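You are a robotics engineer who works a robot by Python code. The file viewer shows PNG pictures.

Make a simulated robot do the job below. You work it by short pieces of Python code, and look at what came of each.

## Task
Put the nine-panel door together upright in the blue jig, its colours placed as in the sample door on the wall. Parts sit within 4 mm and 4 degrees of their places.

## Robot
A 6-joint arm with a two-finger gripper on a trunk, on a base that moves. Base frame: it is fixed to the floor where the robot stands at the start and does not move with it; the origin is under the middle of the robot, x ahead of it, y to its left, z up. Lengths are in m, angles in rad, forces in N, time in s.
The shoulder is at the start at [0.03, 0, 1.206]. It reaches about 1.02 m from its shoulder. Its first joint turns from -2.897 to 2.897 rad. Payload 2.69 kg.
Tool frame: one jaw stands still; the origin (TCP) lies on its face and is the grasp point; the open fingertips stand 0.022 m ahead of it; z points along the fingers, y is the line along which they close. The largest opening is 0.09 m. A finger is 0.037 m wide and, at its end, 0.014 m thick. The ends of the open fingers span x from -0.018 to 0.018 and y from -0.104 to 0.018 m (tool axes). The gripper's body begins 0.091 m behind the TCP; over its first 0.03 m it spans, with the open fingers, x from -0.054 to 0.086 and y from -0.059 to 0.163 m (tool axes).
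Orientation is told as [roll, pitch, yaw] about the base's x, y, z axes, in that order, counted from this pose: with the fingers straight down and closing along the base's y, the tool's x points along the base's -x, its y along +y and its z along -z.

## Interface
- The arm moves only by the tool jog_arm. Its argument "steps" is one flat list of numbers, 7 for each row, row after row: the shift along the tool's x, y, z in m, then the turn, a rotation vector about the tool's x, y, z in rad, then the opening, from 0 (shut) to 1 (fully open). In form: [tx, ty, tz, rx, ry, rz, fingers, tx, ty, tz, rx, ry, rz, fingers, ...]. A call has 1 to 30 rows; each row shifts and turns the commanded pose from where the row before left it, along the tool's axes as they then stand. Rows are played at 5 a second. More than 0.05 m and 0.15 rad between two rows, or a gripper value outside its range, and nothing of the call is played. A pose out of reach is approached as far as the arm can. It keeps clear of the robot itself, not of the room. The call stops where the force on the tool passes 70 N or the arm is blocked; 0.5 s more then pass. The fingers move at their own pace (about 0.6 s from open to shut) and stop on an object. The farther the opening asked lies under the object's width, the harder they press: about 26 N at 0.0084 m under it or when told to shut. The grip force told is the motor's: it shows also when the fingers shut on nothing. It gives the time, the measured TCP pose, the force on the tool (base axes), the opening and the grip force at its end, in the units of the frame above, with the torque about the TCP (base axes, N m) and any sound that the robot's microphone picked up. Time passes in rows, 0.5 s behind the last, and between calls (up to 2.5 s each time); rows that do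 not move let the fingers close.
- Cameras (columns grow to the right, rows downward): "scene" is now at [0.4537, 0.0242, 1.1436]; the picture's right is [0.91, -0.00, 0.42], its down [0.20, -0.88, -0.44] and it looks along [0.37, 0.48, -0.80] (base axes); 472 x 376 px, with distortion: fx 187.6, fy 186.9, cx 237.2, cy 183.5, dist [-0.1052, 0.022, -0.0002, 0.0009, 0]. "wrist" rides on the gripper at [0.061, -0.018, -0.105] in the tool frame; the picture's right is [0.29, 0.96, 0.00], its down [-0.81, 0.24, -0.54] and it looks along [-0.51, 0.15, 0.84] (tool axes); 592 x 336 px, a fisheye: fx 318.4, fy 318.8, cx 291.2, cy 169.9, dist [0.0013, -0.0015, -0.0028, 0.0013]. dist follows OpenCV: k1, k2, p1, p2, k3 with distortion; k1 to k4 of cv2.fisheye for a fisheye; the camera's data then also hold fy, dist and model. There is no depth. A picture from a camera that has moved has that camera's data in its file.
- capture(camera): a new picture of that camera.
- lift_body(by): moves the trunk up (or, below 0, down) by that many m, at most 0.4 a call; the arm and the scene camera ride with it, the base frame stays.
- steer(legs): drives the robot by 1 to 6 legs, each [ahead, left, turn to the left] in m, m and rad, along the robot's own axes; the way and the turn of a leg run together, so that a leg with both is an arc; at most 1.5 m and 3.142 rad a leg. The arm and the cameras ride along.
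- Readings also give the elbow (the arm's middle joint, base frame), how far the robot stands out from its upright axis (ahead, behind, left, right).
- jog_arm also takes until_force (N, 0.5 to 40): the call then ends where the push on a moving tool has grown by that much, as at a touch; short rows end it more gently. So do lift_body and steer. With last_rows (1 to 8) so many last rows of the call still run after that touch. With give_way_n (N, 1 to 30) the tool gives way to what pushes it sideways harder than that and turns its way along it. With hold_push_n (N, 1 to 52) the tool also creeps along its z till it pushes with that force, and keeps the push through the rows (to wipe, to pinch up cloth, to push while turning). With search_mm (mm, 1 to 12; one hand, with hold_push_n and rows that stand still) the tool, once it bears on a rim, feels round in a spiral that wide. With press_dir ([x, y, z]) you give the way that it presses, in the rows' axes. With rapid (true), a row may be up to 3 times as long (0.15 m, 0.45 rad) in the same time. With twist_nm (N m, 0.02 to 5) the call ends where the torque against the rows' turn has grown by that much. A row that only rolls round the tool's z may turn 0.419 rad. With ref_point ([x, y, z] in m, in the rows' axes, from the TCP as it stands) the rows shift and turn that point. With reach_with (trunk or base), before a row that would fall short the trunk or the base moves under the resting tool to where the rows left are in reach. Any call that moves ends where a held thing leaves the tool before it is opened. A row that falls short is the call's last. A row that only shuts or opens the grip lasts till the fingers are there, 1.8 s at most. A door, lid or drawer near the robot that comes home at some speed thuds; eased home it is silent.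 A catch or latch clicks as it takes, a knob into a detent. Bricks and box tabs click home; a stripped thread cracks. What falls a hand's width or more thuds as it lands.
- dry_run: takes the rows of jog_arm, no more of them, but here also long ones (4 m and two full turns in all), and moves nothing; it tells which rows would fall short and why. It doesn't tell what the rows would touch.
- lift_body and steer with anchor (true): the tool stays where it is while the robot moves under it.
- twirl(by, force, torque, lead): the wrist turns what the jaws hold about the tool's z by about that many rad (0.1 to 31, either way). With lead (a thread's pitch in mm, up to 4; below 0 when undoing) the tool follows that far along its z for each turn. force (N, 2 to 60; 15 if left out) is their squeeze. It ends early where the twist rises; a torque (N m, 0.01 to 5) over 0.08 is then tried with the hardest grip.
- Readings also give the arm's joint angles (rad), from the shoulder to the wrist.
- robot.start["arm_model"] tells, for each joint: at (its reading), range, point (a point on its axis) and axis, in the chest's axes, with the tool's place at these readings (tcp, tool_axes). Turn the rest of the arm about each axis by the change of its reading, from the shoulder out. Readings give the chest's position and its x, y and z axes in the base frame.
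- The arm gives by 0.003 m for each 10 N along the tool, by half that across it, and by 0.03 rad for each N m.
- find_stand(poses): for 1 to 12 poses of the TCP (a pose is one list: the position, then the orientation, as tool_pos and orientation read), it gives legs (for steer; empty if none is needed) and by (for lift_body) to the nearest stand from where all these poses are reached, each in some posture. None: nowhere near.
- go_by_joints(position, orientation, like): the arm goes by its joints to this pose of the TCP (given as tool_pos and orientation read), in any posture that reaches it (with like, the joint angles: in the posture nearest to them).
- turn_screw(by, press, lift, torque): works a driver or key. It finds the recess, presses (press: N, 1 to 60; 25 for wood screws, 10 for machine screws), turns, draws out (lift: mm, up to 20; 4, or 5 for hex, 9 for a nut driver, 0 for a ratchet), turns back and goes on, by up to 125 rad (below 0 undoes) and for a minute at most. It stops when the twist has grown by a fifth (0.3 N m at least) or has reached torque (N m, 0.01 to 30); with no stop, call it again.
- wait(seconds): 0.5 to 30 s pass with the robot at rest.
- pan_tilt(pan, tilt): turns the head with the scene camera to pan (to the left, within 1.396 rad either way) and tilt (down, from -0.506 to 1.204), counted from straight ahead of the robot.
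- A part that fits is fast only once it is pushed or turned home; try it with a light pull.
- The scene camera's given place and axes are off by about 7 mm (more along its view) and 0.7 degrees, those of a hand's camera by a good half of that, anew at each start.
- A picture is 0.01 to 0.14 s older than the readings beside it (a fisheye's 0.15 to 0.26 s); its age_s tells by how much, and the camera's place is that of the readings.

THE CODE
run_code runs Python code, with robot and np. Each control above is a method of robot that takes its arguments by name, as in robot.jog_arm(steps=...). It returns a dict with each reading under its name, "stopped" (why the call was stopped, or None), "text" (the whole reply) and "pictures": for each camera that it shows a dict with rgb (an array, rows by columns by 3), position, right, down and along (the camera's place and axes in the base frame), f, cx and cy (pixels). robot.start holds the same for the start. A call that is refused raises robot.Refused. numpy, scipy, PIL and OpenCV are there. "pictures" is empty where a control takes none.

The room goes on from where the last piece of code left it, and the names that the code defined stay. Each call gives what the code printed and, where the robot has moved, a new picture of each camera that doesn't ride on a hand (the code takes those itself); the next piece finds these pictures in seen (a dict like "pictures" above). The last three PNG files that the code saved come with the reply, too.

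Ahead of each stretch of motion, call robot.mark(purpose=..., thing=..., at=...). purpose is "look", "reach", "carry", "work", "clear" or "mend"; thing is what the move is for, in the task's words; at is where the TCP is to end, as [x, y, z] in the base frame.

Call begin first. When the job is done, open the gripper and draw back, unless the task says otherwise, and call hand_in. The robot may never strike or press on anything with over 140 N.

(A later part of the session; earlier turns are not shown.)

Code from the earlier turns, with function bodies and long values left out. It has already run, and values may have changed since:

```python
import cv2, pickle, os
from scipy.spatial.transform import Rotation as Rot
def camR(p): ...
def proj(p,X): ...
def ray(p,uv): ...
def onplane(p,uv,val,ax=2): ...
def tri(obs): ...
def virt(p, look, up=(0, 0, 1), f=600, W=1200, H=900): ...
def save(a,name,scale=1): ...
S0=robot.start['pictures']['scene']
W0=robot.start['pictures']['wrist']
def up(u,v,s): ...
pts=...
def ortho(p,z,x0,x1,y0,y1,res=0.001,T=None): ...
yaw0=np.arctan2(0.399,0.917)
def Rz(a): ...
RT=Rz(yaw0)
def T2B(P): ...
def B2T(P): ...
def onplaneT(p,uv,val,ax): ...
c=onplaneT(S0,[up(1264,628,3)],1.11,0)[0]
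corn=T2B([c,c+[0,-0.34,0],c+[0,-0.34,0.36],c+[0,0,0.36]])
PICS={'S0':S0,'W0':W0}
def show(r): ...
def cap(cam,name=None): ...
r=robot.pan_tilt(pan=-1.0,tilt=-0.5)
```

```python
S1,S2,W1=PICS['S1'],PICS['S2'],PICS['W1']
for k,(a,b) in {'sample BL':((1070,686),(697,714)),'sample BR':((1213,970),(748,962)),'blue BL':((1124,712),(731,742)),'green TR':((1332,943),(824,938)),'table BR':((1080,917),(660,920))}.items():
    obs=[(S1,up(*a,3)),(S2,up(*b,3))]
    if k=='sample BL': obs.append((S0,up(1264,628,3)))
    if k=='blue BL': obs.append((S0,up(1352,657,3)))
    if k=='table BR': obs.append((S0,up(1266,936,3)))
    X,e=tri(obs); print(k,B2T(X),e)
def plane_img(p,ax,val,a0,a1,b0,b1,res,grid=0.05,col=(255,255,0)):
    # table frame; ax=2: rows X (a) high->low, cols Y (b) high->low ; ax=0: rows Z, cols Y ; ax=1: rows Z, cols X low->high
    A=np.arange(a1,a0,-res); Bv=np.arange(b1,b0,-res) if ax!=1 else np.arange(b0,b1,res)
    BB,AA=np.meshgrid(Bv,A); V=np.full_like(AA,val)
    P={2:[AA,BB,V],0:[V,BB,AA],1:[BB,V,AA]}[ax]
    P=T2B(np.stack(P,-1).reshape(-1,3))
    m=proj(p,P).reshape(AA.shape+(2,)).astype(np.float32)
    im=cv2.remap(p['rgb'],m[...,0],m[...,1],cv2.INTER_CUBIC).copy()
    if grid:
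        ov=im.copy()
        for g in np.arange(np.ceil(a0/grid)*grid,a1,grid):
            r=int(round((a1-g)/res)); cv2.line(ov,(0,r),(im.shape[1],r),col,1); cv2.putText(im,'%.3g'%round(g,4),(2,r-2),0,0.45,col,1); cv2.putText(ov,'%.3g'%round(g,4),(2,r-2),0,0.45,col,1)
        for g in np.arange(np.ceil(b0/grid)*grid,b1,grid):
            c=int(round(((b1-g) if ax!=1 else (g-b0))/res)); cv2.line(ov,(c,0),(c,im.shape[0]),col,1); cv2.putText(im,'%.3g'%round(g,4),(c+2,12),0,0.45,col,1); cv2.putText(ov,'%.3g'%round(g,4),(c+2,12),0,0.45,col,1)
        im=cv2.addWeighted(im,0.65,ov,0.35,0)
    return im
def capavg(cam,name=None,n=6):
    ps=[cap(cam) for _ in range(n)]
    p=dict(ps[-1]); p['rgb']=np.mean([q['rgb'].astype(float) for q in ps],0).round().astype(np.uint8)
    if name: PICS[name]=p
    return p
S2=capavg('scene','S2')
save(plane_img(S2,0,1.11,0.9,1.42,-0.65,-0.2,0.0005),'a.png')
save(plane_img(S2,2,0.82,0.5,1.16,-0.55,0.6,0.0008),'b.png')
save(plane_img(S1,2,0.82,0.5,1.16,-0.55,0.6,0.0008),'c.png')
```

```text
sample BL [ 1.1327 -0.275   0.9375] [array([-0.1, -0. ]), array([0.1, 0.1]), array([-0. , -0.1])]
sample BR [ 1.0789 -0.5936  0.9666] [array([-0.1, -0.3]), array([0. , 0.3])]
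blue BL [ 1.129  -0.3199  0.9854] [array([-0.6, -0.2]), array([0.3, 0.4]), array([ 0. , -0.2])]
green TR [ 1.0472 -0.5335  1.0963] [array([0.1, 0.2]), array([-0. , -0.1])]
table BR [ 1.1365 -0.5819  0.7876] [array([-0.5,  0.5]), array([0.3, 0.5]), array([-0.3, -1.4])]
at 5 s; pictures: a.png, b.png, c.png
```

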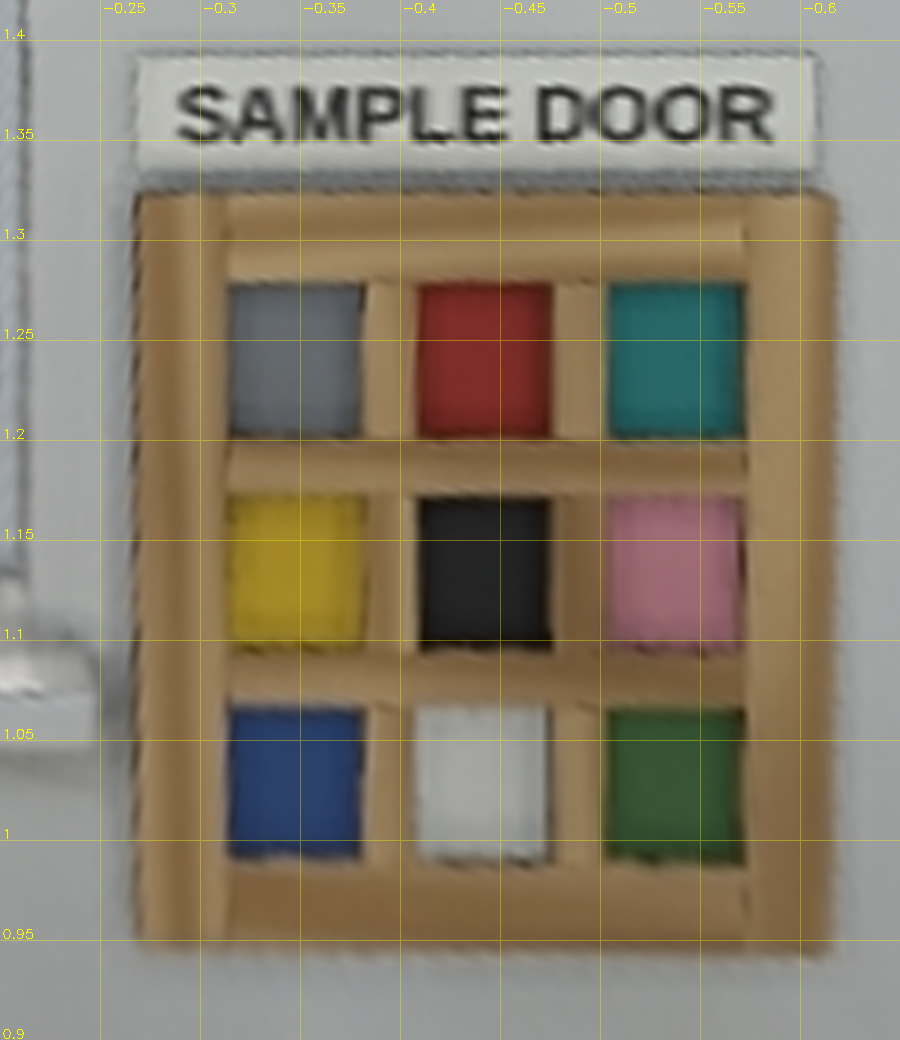

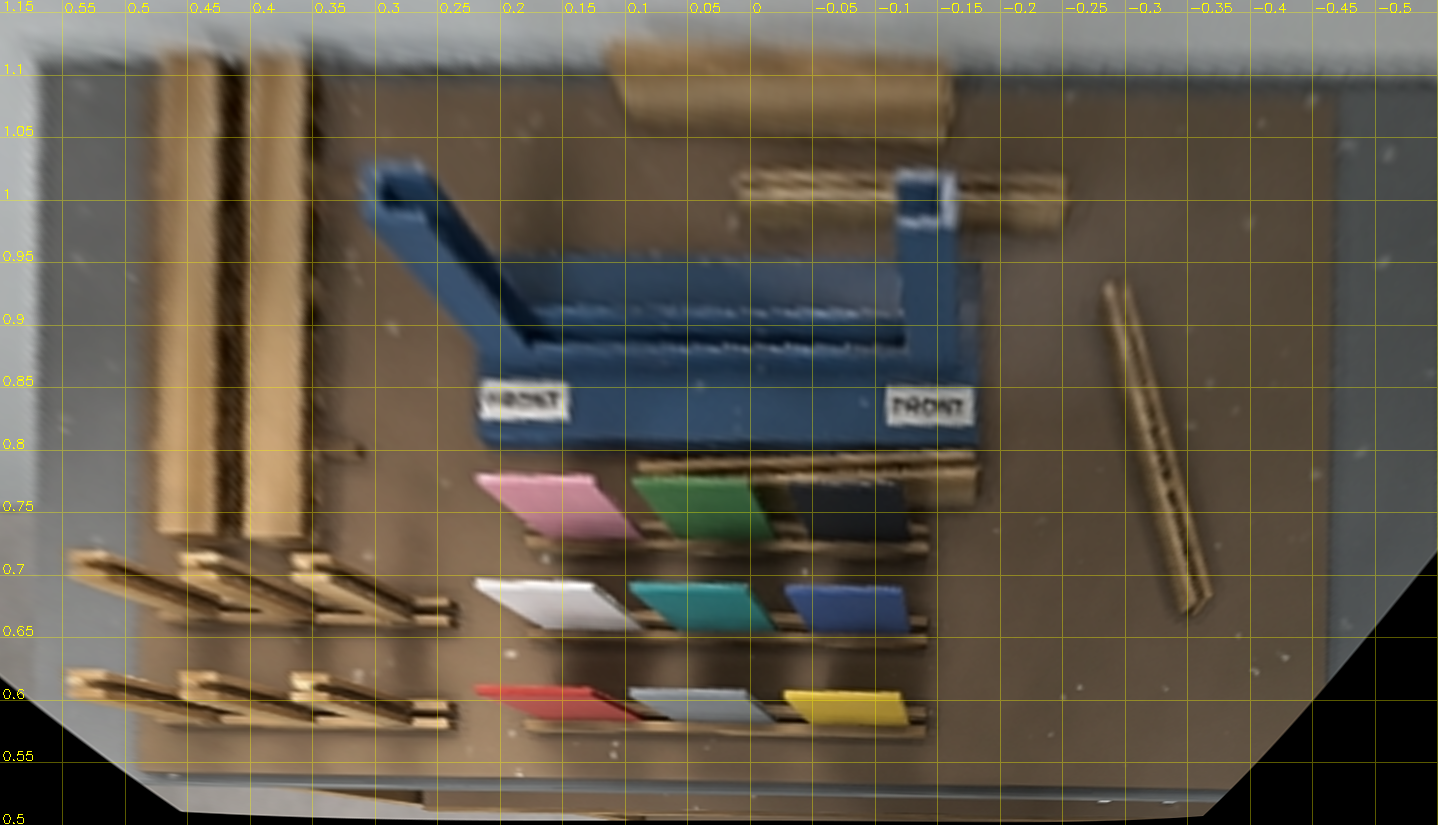

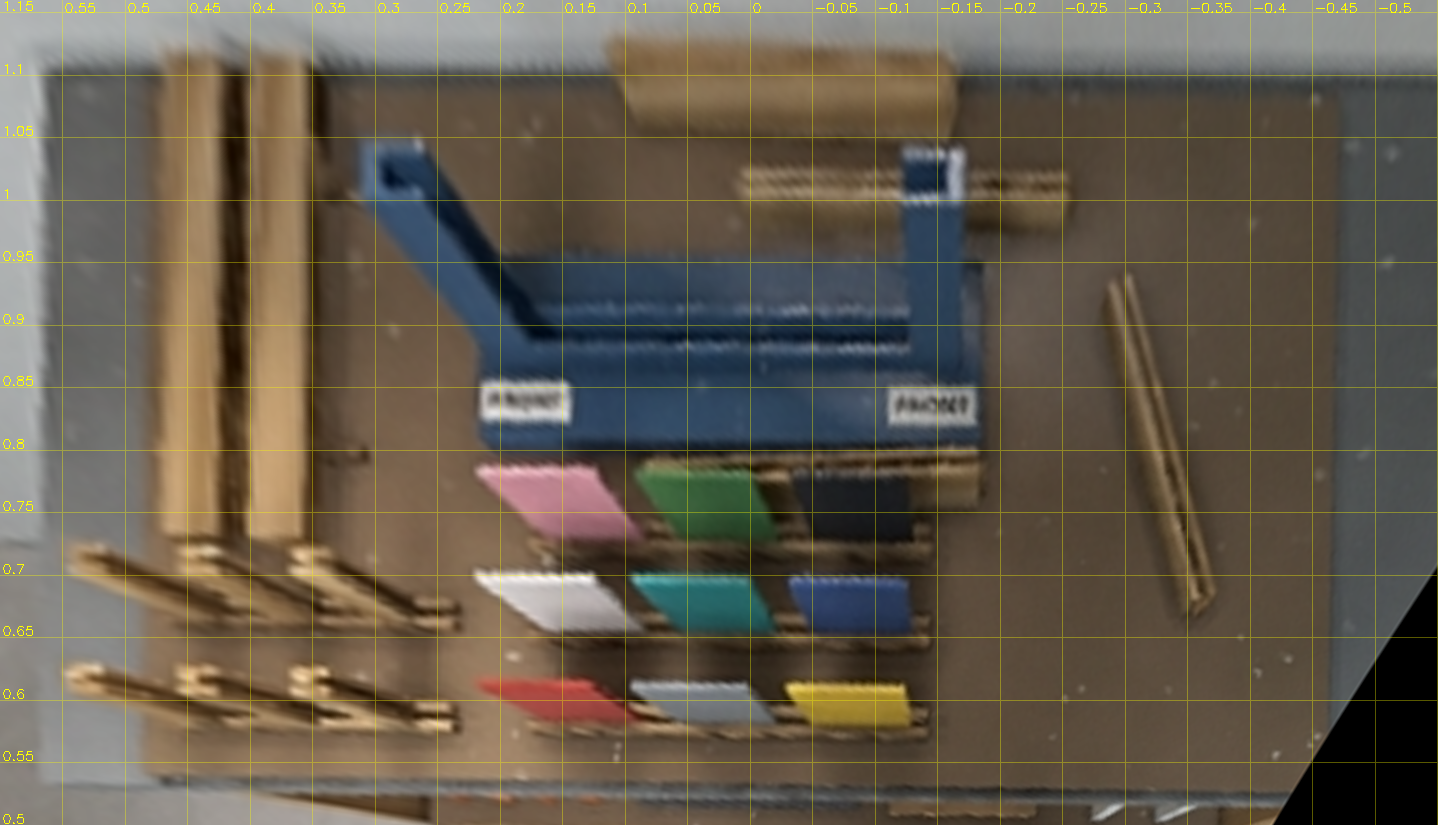

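```python
for k,(a,b) in {'low shelf R':((448,148),(467,122)),'low shelf L':((962,117),(912,96)),'mid shelf R':((416,215),(450,167)),'mid shelf L':((1133,176),(1058,139)),'top R':((270,380),(348,264)),'floor corner':((208,419),(241,375))}.items():
    X,e=tri([(W0,up(*a,2)),(W1,up(*b,2))]); print(k,B2T(X),e)
print('sill', [B2T(tri([(S1,up(*a,3)),(S2,up(*b,3))])[0]) for a,b in [((1137,642),(753,684)),((1160,642),(778,684)),((1176,620),(800,655))]])
am=robot.start['arm_model']
AT=np.array(am['at']); PT=np.array(am['point']); AX=np.array(am['axis']); RNG=np.array(am['range'])
TCP0=np.array(am['tcp']); TA=np.array(am['tool_axes']).T
U,_,Vt=np.linalg.svd(TA); TA=U@Vt
JI=[0,1,3,4,5,6]
def fk_chest(q,full=False):
    R=np.eye(3); t=np.zeros(3); pts=[]; axs=[]
    for i in JI:
        a=AX[i]/np.linalg.norm(AX[i])
        pts.append(R@PT[i]+t); axs.append(R@a)
        Ri=Rot.from_rotvec(a*(q[i]-AT[i])).as_matrix()
        t=t+R@(PT[i]-Ri@PT[i]); R=R@Ri
    if full: return R@TCP0+t,R@TA,np.array(pts),np.array(axs)
    return R@TCP0+t,R@TA
R0=np.diag([-1.,1,-1])
def o2R(o): return Rot.from_euler('xyz',o).as_matrix()@R0
def R2o(R): return Rot.from_matrix(R@R0.T).as_euler('xyz')
def chest(r): 
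    C=np.array(r['chest axes']).T; U,_,Vt=np.linalg.svd(C); return np.array(r['chest position']),U@Vt
cp,cR=chest(r); p_,R_=fk_chest(np.array(r['joint angles'])); print(cp+cR@p_, R2o(cR@R_), r['tool_pos'], r['orientation'])
def ik(p,R,q0,cp,cR,it=60):
    q=np.array(q0,float); pc=cR.T@(p-cp); Rc=cR.T@R
    for _ in range(it):
        pp,RR,pts,axs=fk_chest(q,True)
        e=np.r_[pc-pp,0.3*Rot.from_matrix(Rc@RR.T).as_rotvec()]
        if np.linalg.norm(e)<1e-5: break
        J=np.vstack([np.cross(axs,pp-pts).T,0.3*axs.T])
        dq=J.T@np.linalg.solve(J@J.T+1e-4*np.eye(6),e)
        dq*=min(1,0.3/np.abs(dq).max())
        q[JI]+=dq; q=np.clip(q,RNG[:,0],RNG[:,1])
    return q,np.linalg.norm(e)
print(r.keys())
print(robot.dry_run(steps=[0,0.2,0,0,0,0,1])['text'])
save(virt(S0,T2B([0.9,0.42,0.82]),f=1600,W=1200,H=700),'a.png')
save(virt(W1,T2B([0.9,0.42,0.82]),f=2200,W=1200,H=700),'b.png')
```

```text
low shelf R [ 0.5275 -0.5534  0.0713] [array([-0.3, -0.2]), array([0.2, 0.1])]
low shelf L [0.5495 0.4355 0.0345] [array([-0.1,  0.3]), array([ 0.1, -0.3])]
mid shelf R [ 0.5217 -0.5206  0.4296] [array([0.5, 0.3]), array([-0.4, -0.2])]
mid shelf L [0.5514 0.6006 0.3754] [array([-0.2,  0.5]), array([ 0.1, -0.4])]
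top R [ 0.5206 -0.5714  0.7691] [array([-0.3, -0.2]), array([0.2, 0.1])]
floor corner [ 1.1243 -1.3915  0.0062] [array([0.3, 0.2]), array([-0.3, -0.2])]
sill [array([ 1.0582, -0.239 ,  1.0738]), array([ 1.231 , -0.2671,  1.0222]), array([ 0.9675, -0.2149,  1.1656])]
[ 0.4203 -0.1352  1.27  ] [ 0.0006 -0.0019 -0.0007] [0.4224, -0.1356, 1.2672] [0.003, 0.001, 0.001]
dict_keys(['stopped', 'text', 'time', 'tool_pos', 'orientation', 'wrist_force', 'wrist_torque', 'opening', 'grip_force', 'joint angles', 'elbow', 'trunk travel left (down, up)', 'robot x, y, heading', 'stands out', 'chest position', 'chest axes', 'head pan, tilt', 'pictures'])
every row is in reach
at 5 s; pictures: scene, a.png, b.png
```

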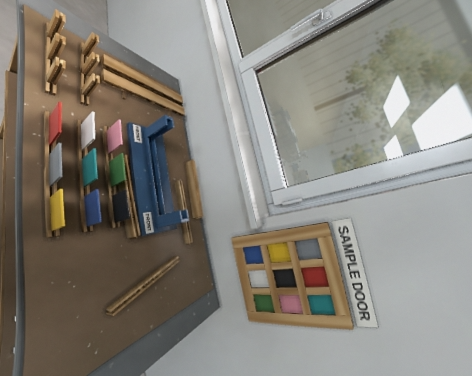

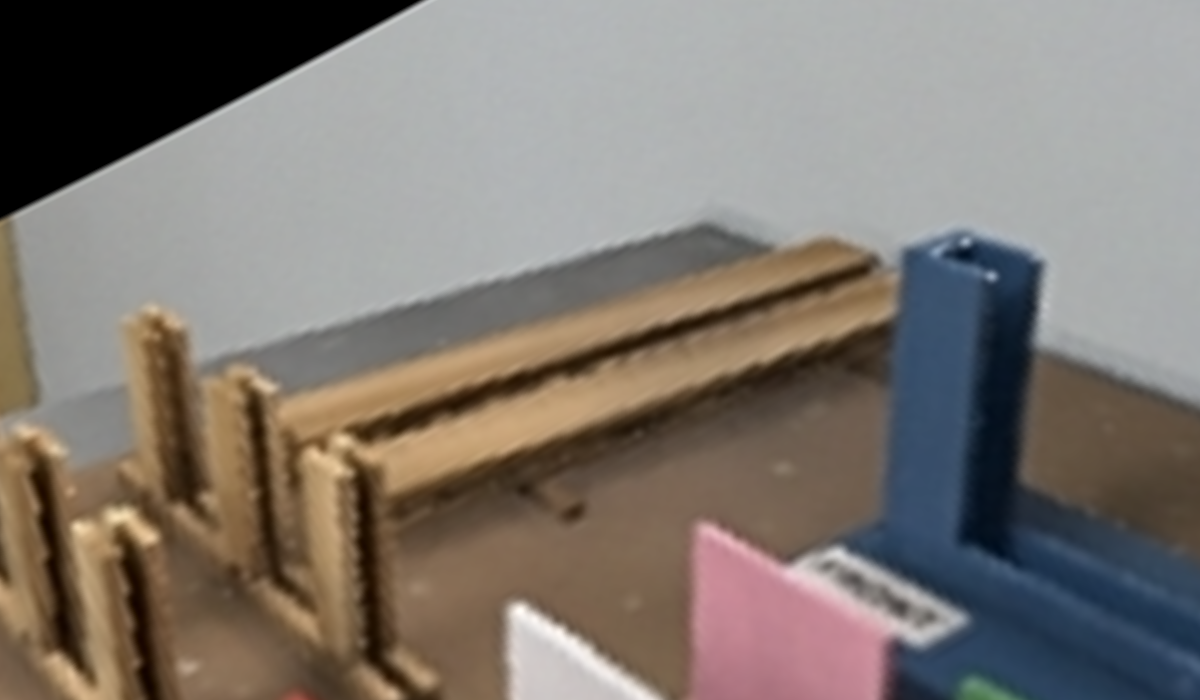

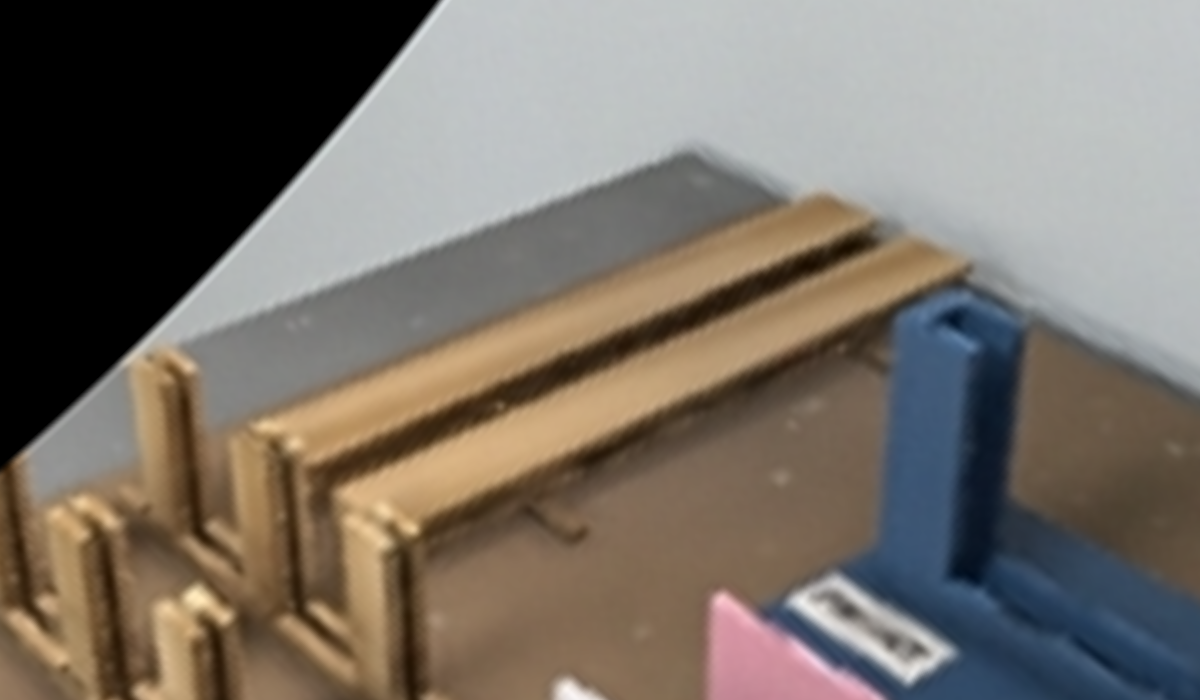

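```python
yaw0=np.radians(22.6); RT=Rz(yaw0)
tgt=T2B([0.228,0.11,0])[:2]; th=yaw0
V=np.array([[np.sin(th)/th,-(1-np.cos(th))/th],[(1-np.cos(th))/th,np.sin(th)/th]])
leg=np.linalg.solve(V,tgt); print(tgt,leg)
hand=np.r_[tgt,0]+Rz(th)@np.array([0.4224,-0.1356,1.267])
robot.mark(purpose='reach',thing='stand in front of the blue jig',at=hand.round(3).tolist())
r=robot.steer(legs=[[float(leg[0]),float(leg[1]),float(th)]]); print(r['text'])
print(B2T([*r['robot x, y, heading'][:2],0]))
S3=capavg('scene','S3'); W3=capavg('wrist','W3')
save(S3,'a.png',3); save(W3,'b.png',2); save(plane_img(S3,2,0.82,0.45,1.16,-0.55,0.6,0.0008),'c.png')
```

```text
[0.1682 0.1892] [0.2033 0.1535]
time: 7.2
tool_pos: [0.6074, 0.2273, 1.2678]
orientation: [0.003, 0.002, 0.397]
wrist_force: [0.2, -0.2, 0.0]
wrist_torque: [-0.03, -0.01, 0.04]
opening: 0.0901
grip_force: 0.1
joint angles: [0.332, 0.335, 0.0, 2.217, 0.002, 0.59, -0.333]
elbow: [0.3626, 0.2111, 1.7982]
trunk travel left (down, up): [-0.495, 0.045]
robot x, y, heading: [0.1618, 0.1879, 0.393]
stands out: [0.507, 0.27, 0.27, 0.27]
chest position: [0.1681, 0.1884, 1.4264]
chest axes: [[0.9229, 0.3851, -0.0022], [-0.3851, 0.9229, 0.0007], [0.0023, 0.0002, 1.0]]
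head pan, tilt: [-1.0, -0.499]
[0.2216 0.1113 0.    ]
at 7 s; pictures: scene, a.png, b.png, c.png
```

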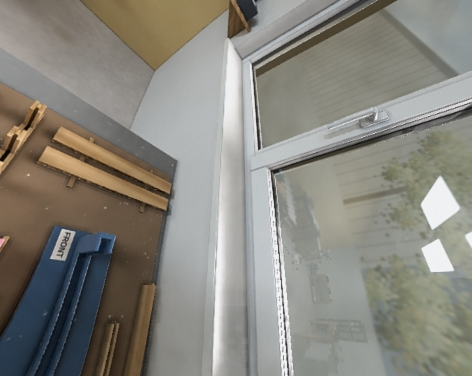

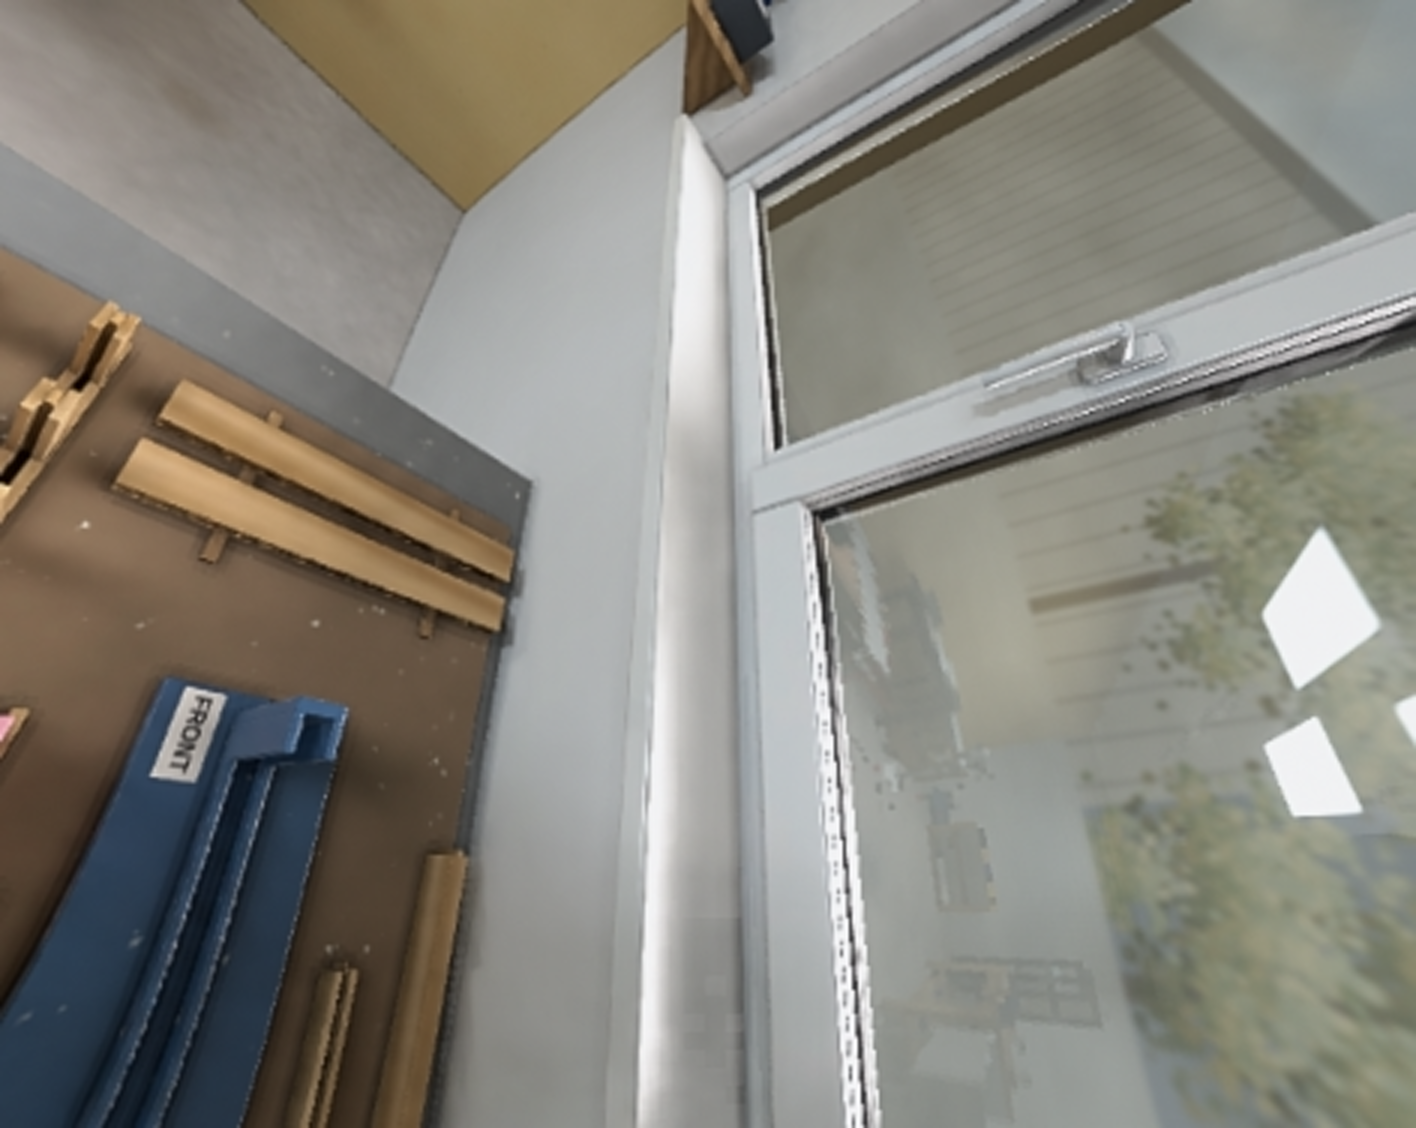

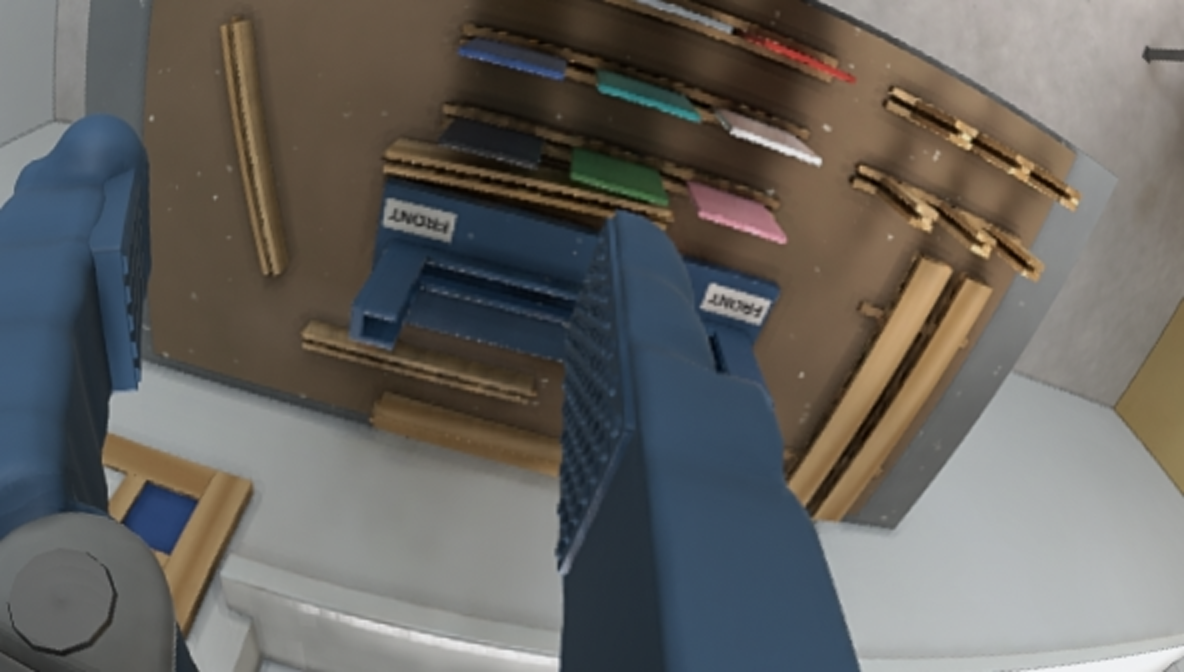

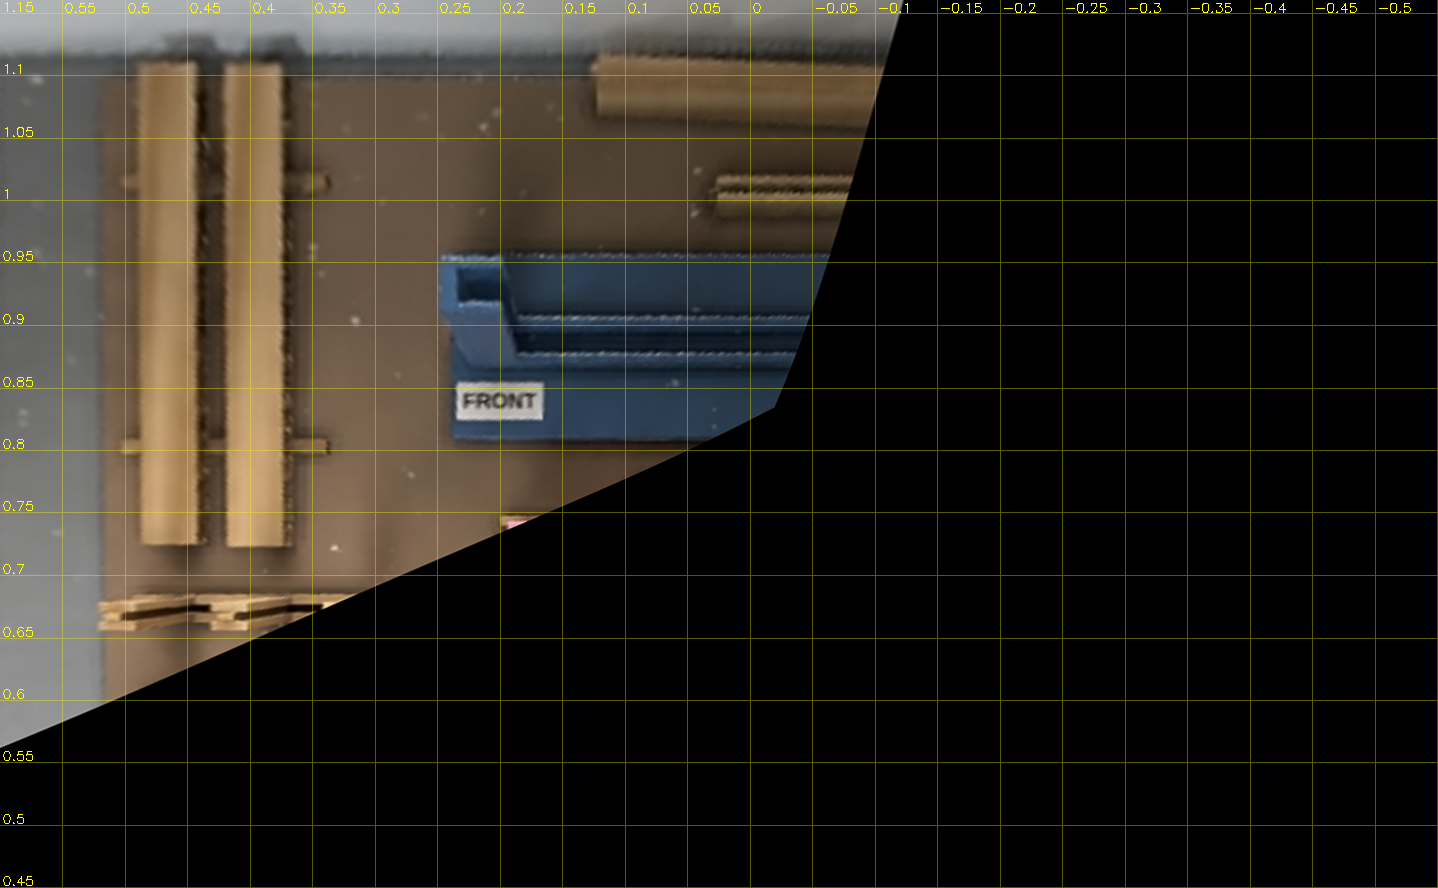

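```python
r=robot.pan_tilt(pan=0.0,tilt=0.5); print(r['text'])
S4=capavg('scene','S4'); W4=capavg('wrist','W4')
Rt=o2R(r['orientation']); pt=np.array(r['tool_pos'])
for p in (S4,W4): print('in tool',Rt.T@(p['position']-pt),Rt.T@p['right'],Rt.T@p['down'],Rt.T@p['along'])
save(S4,'a.png',3); save(plane_img(S4,2,0.82,0.45,1.16,-0.55,0.6,0.0008),'b.png'); save(plane_img(W4,2,0.82,0.45,1.16,-0.55,0.6,0.0008),'c.png')
```

```text
time: 8.8
tool_pos: [0.6079, 0.2274, 1.2677]
orientation: [0.003, 0.002, 0.397]
wrist_force: [-0.4, -0.4, 0.0]
wrist_torque: [0.03, -0.01, -0.02]
opening: 0.0901
grip_force: 0.1
joint angles: [0.332, 0.335, 0.0, 2.215, 0.002, 0.59, -0.333]
elbow: [0.3626, 0.2111, 1.7982]
trunk travel left (down, up): [-0.495, 0.045]
robot x, y, heading: [0.1618, 0.1879, 0.393]
stands out: [0.483, 0.27, 0.27, 0.27]
chest position: [0.1683, 0.1885, 1.4264]
chest axes: [[0.9228, 0.3852, -0.0024], [-0.3852, 0.9229, 0.0007], [0.0024, 0.0003, 1.0]]
head pan, tilt: [-0.002, 0.497]
in tool [ 0.0005  0.0641 -0.065 ] [-1.     -0.0016 -0.0026] [ 0.0026 -0.8779 -0.4788] [-0.0015 -0.4789  0.8779]
in tool [ 0.0612 -0.0192 -0.1061] [0.2849 0.9585 0.0012] [-0.8092  0.2412 -0.5357] [-0.5138  0.1516  0.8444]
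at 9 s; pictures: scene, a.png, b.png, c.png
```

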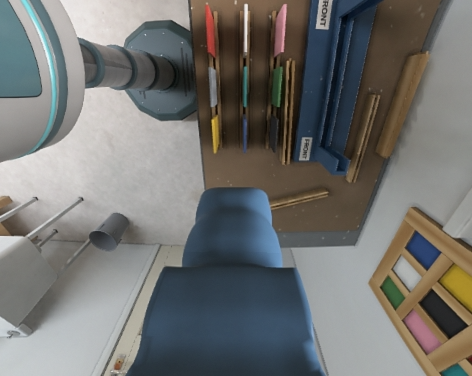

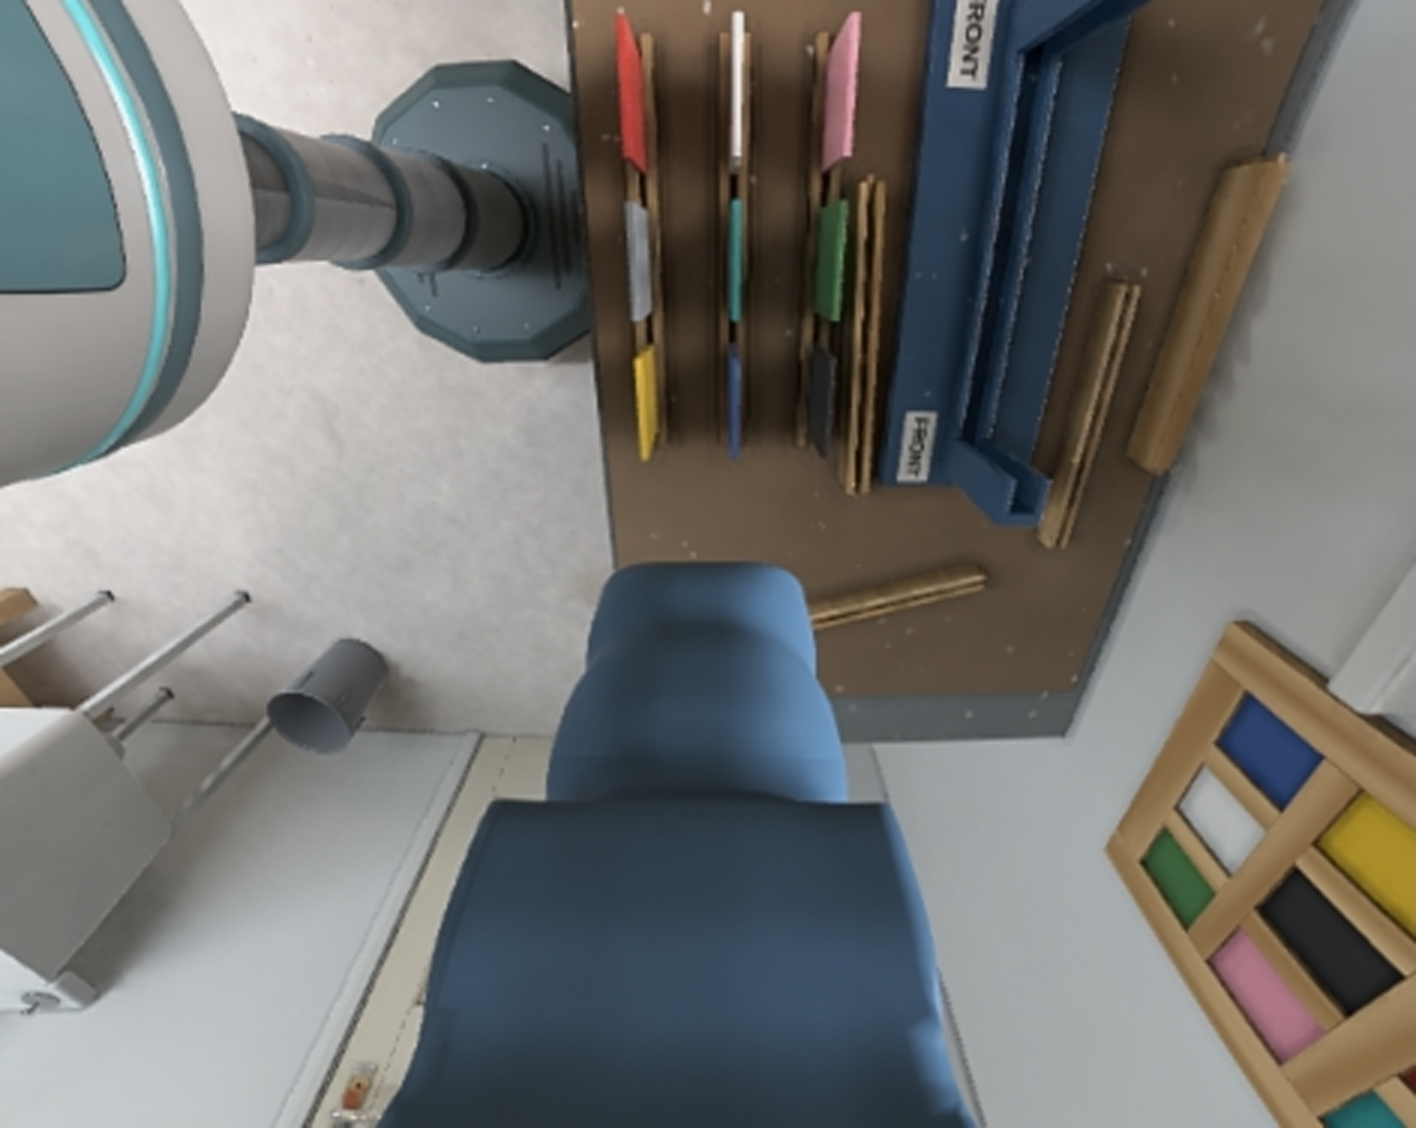

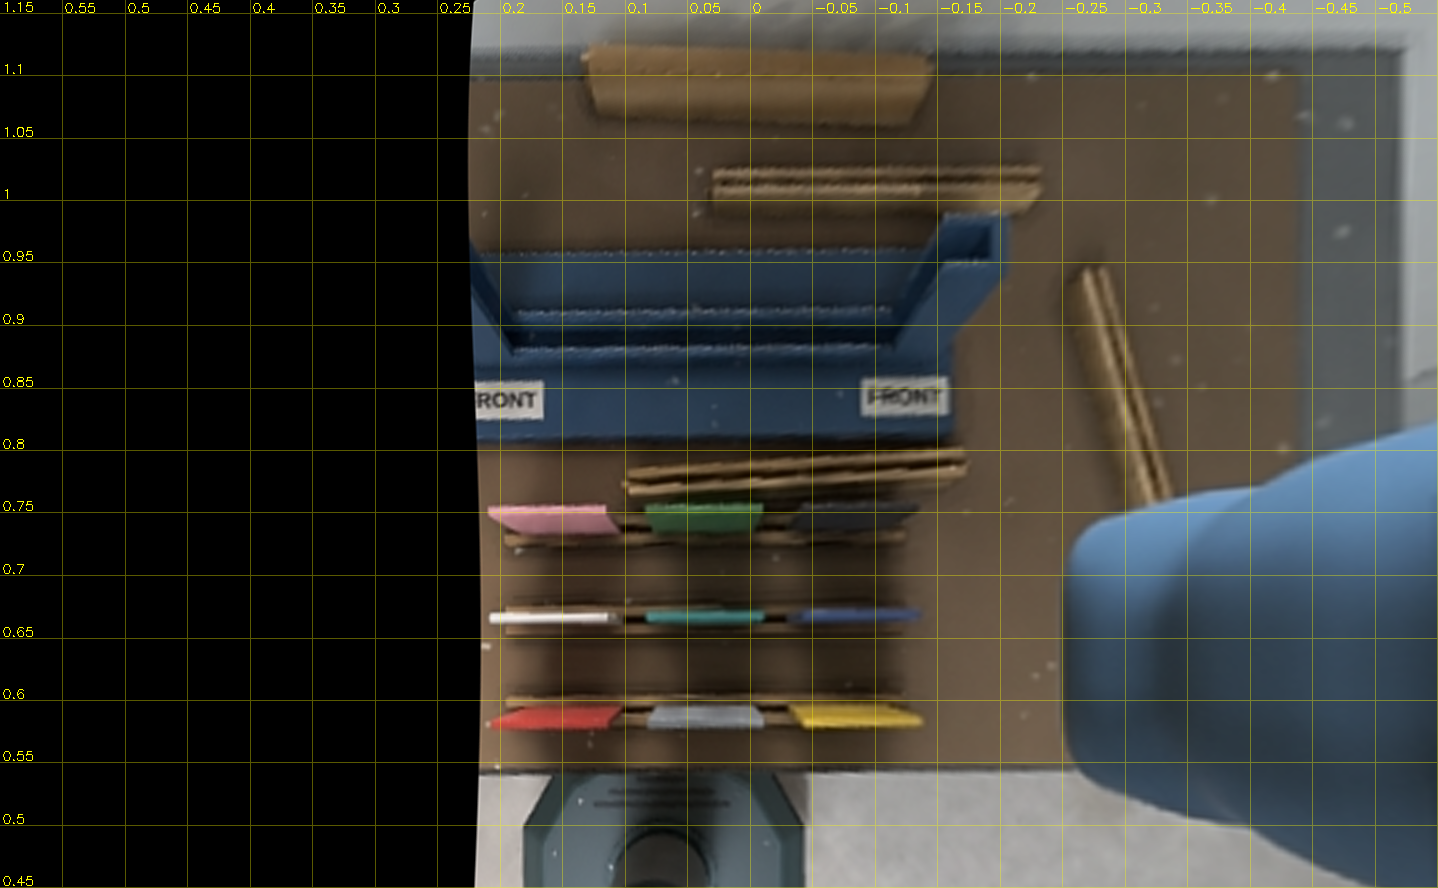

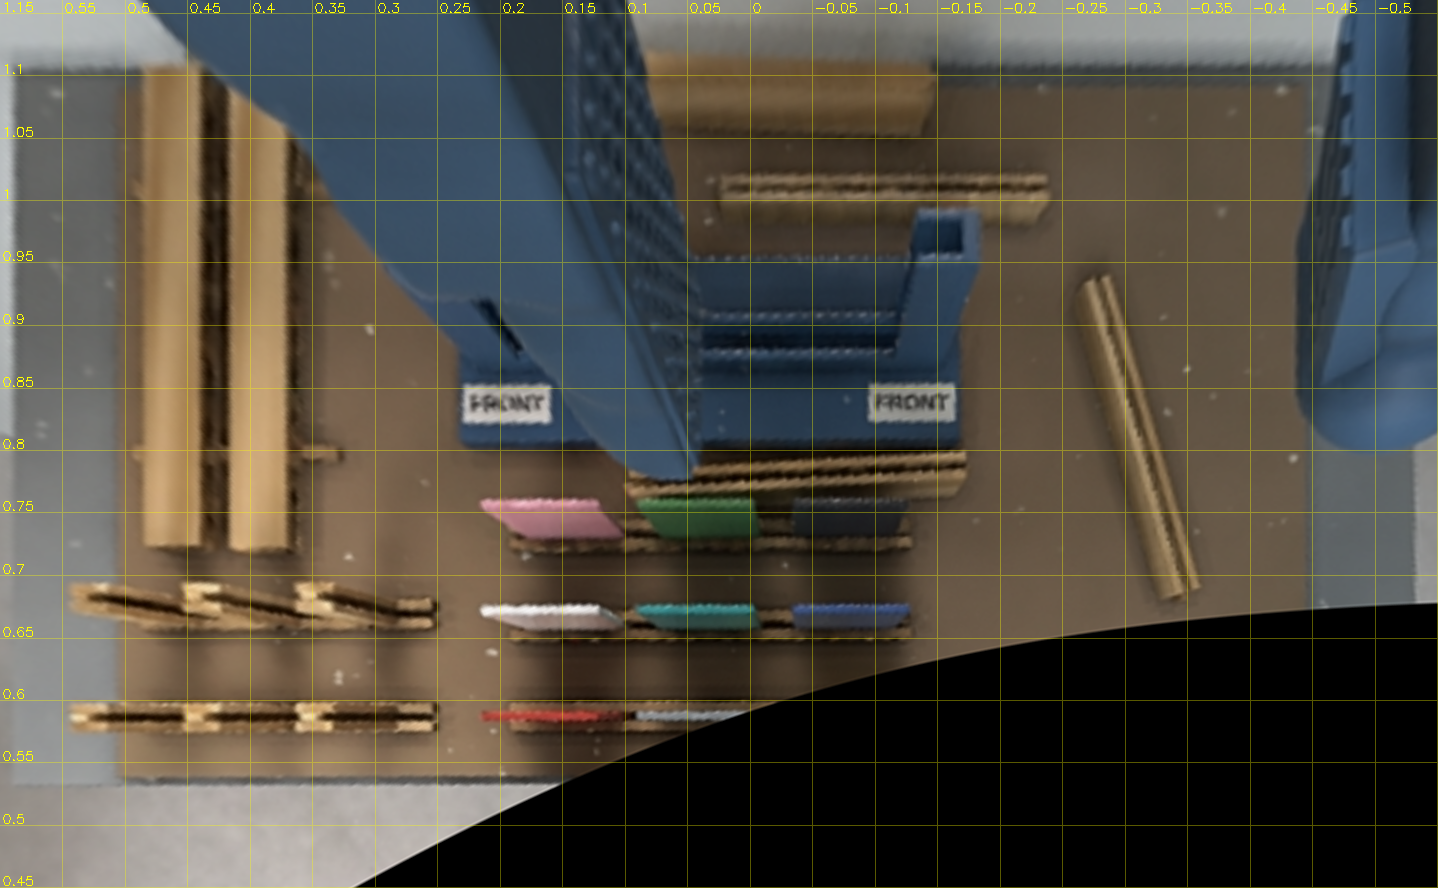

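```python
save(virt(W4,T2B([0.85,0.42,0.82]),f=2600,W=1300,H=800),'a.png')
save(virt(S3,T2B([0.85,0.42,0.82]),f=2000,W=1300,H=800),'b.png')
save(virt(W4,T2B([0.95,-0.12,0.85]),f=2400,W=1300,H=900),'c.png')
```

```text
at 9 s; pictures: a.png, b.png, c.png
```

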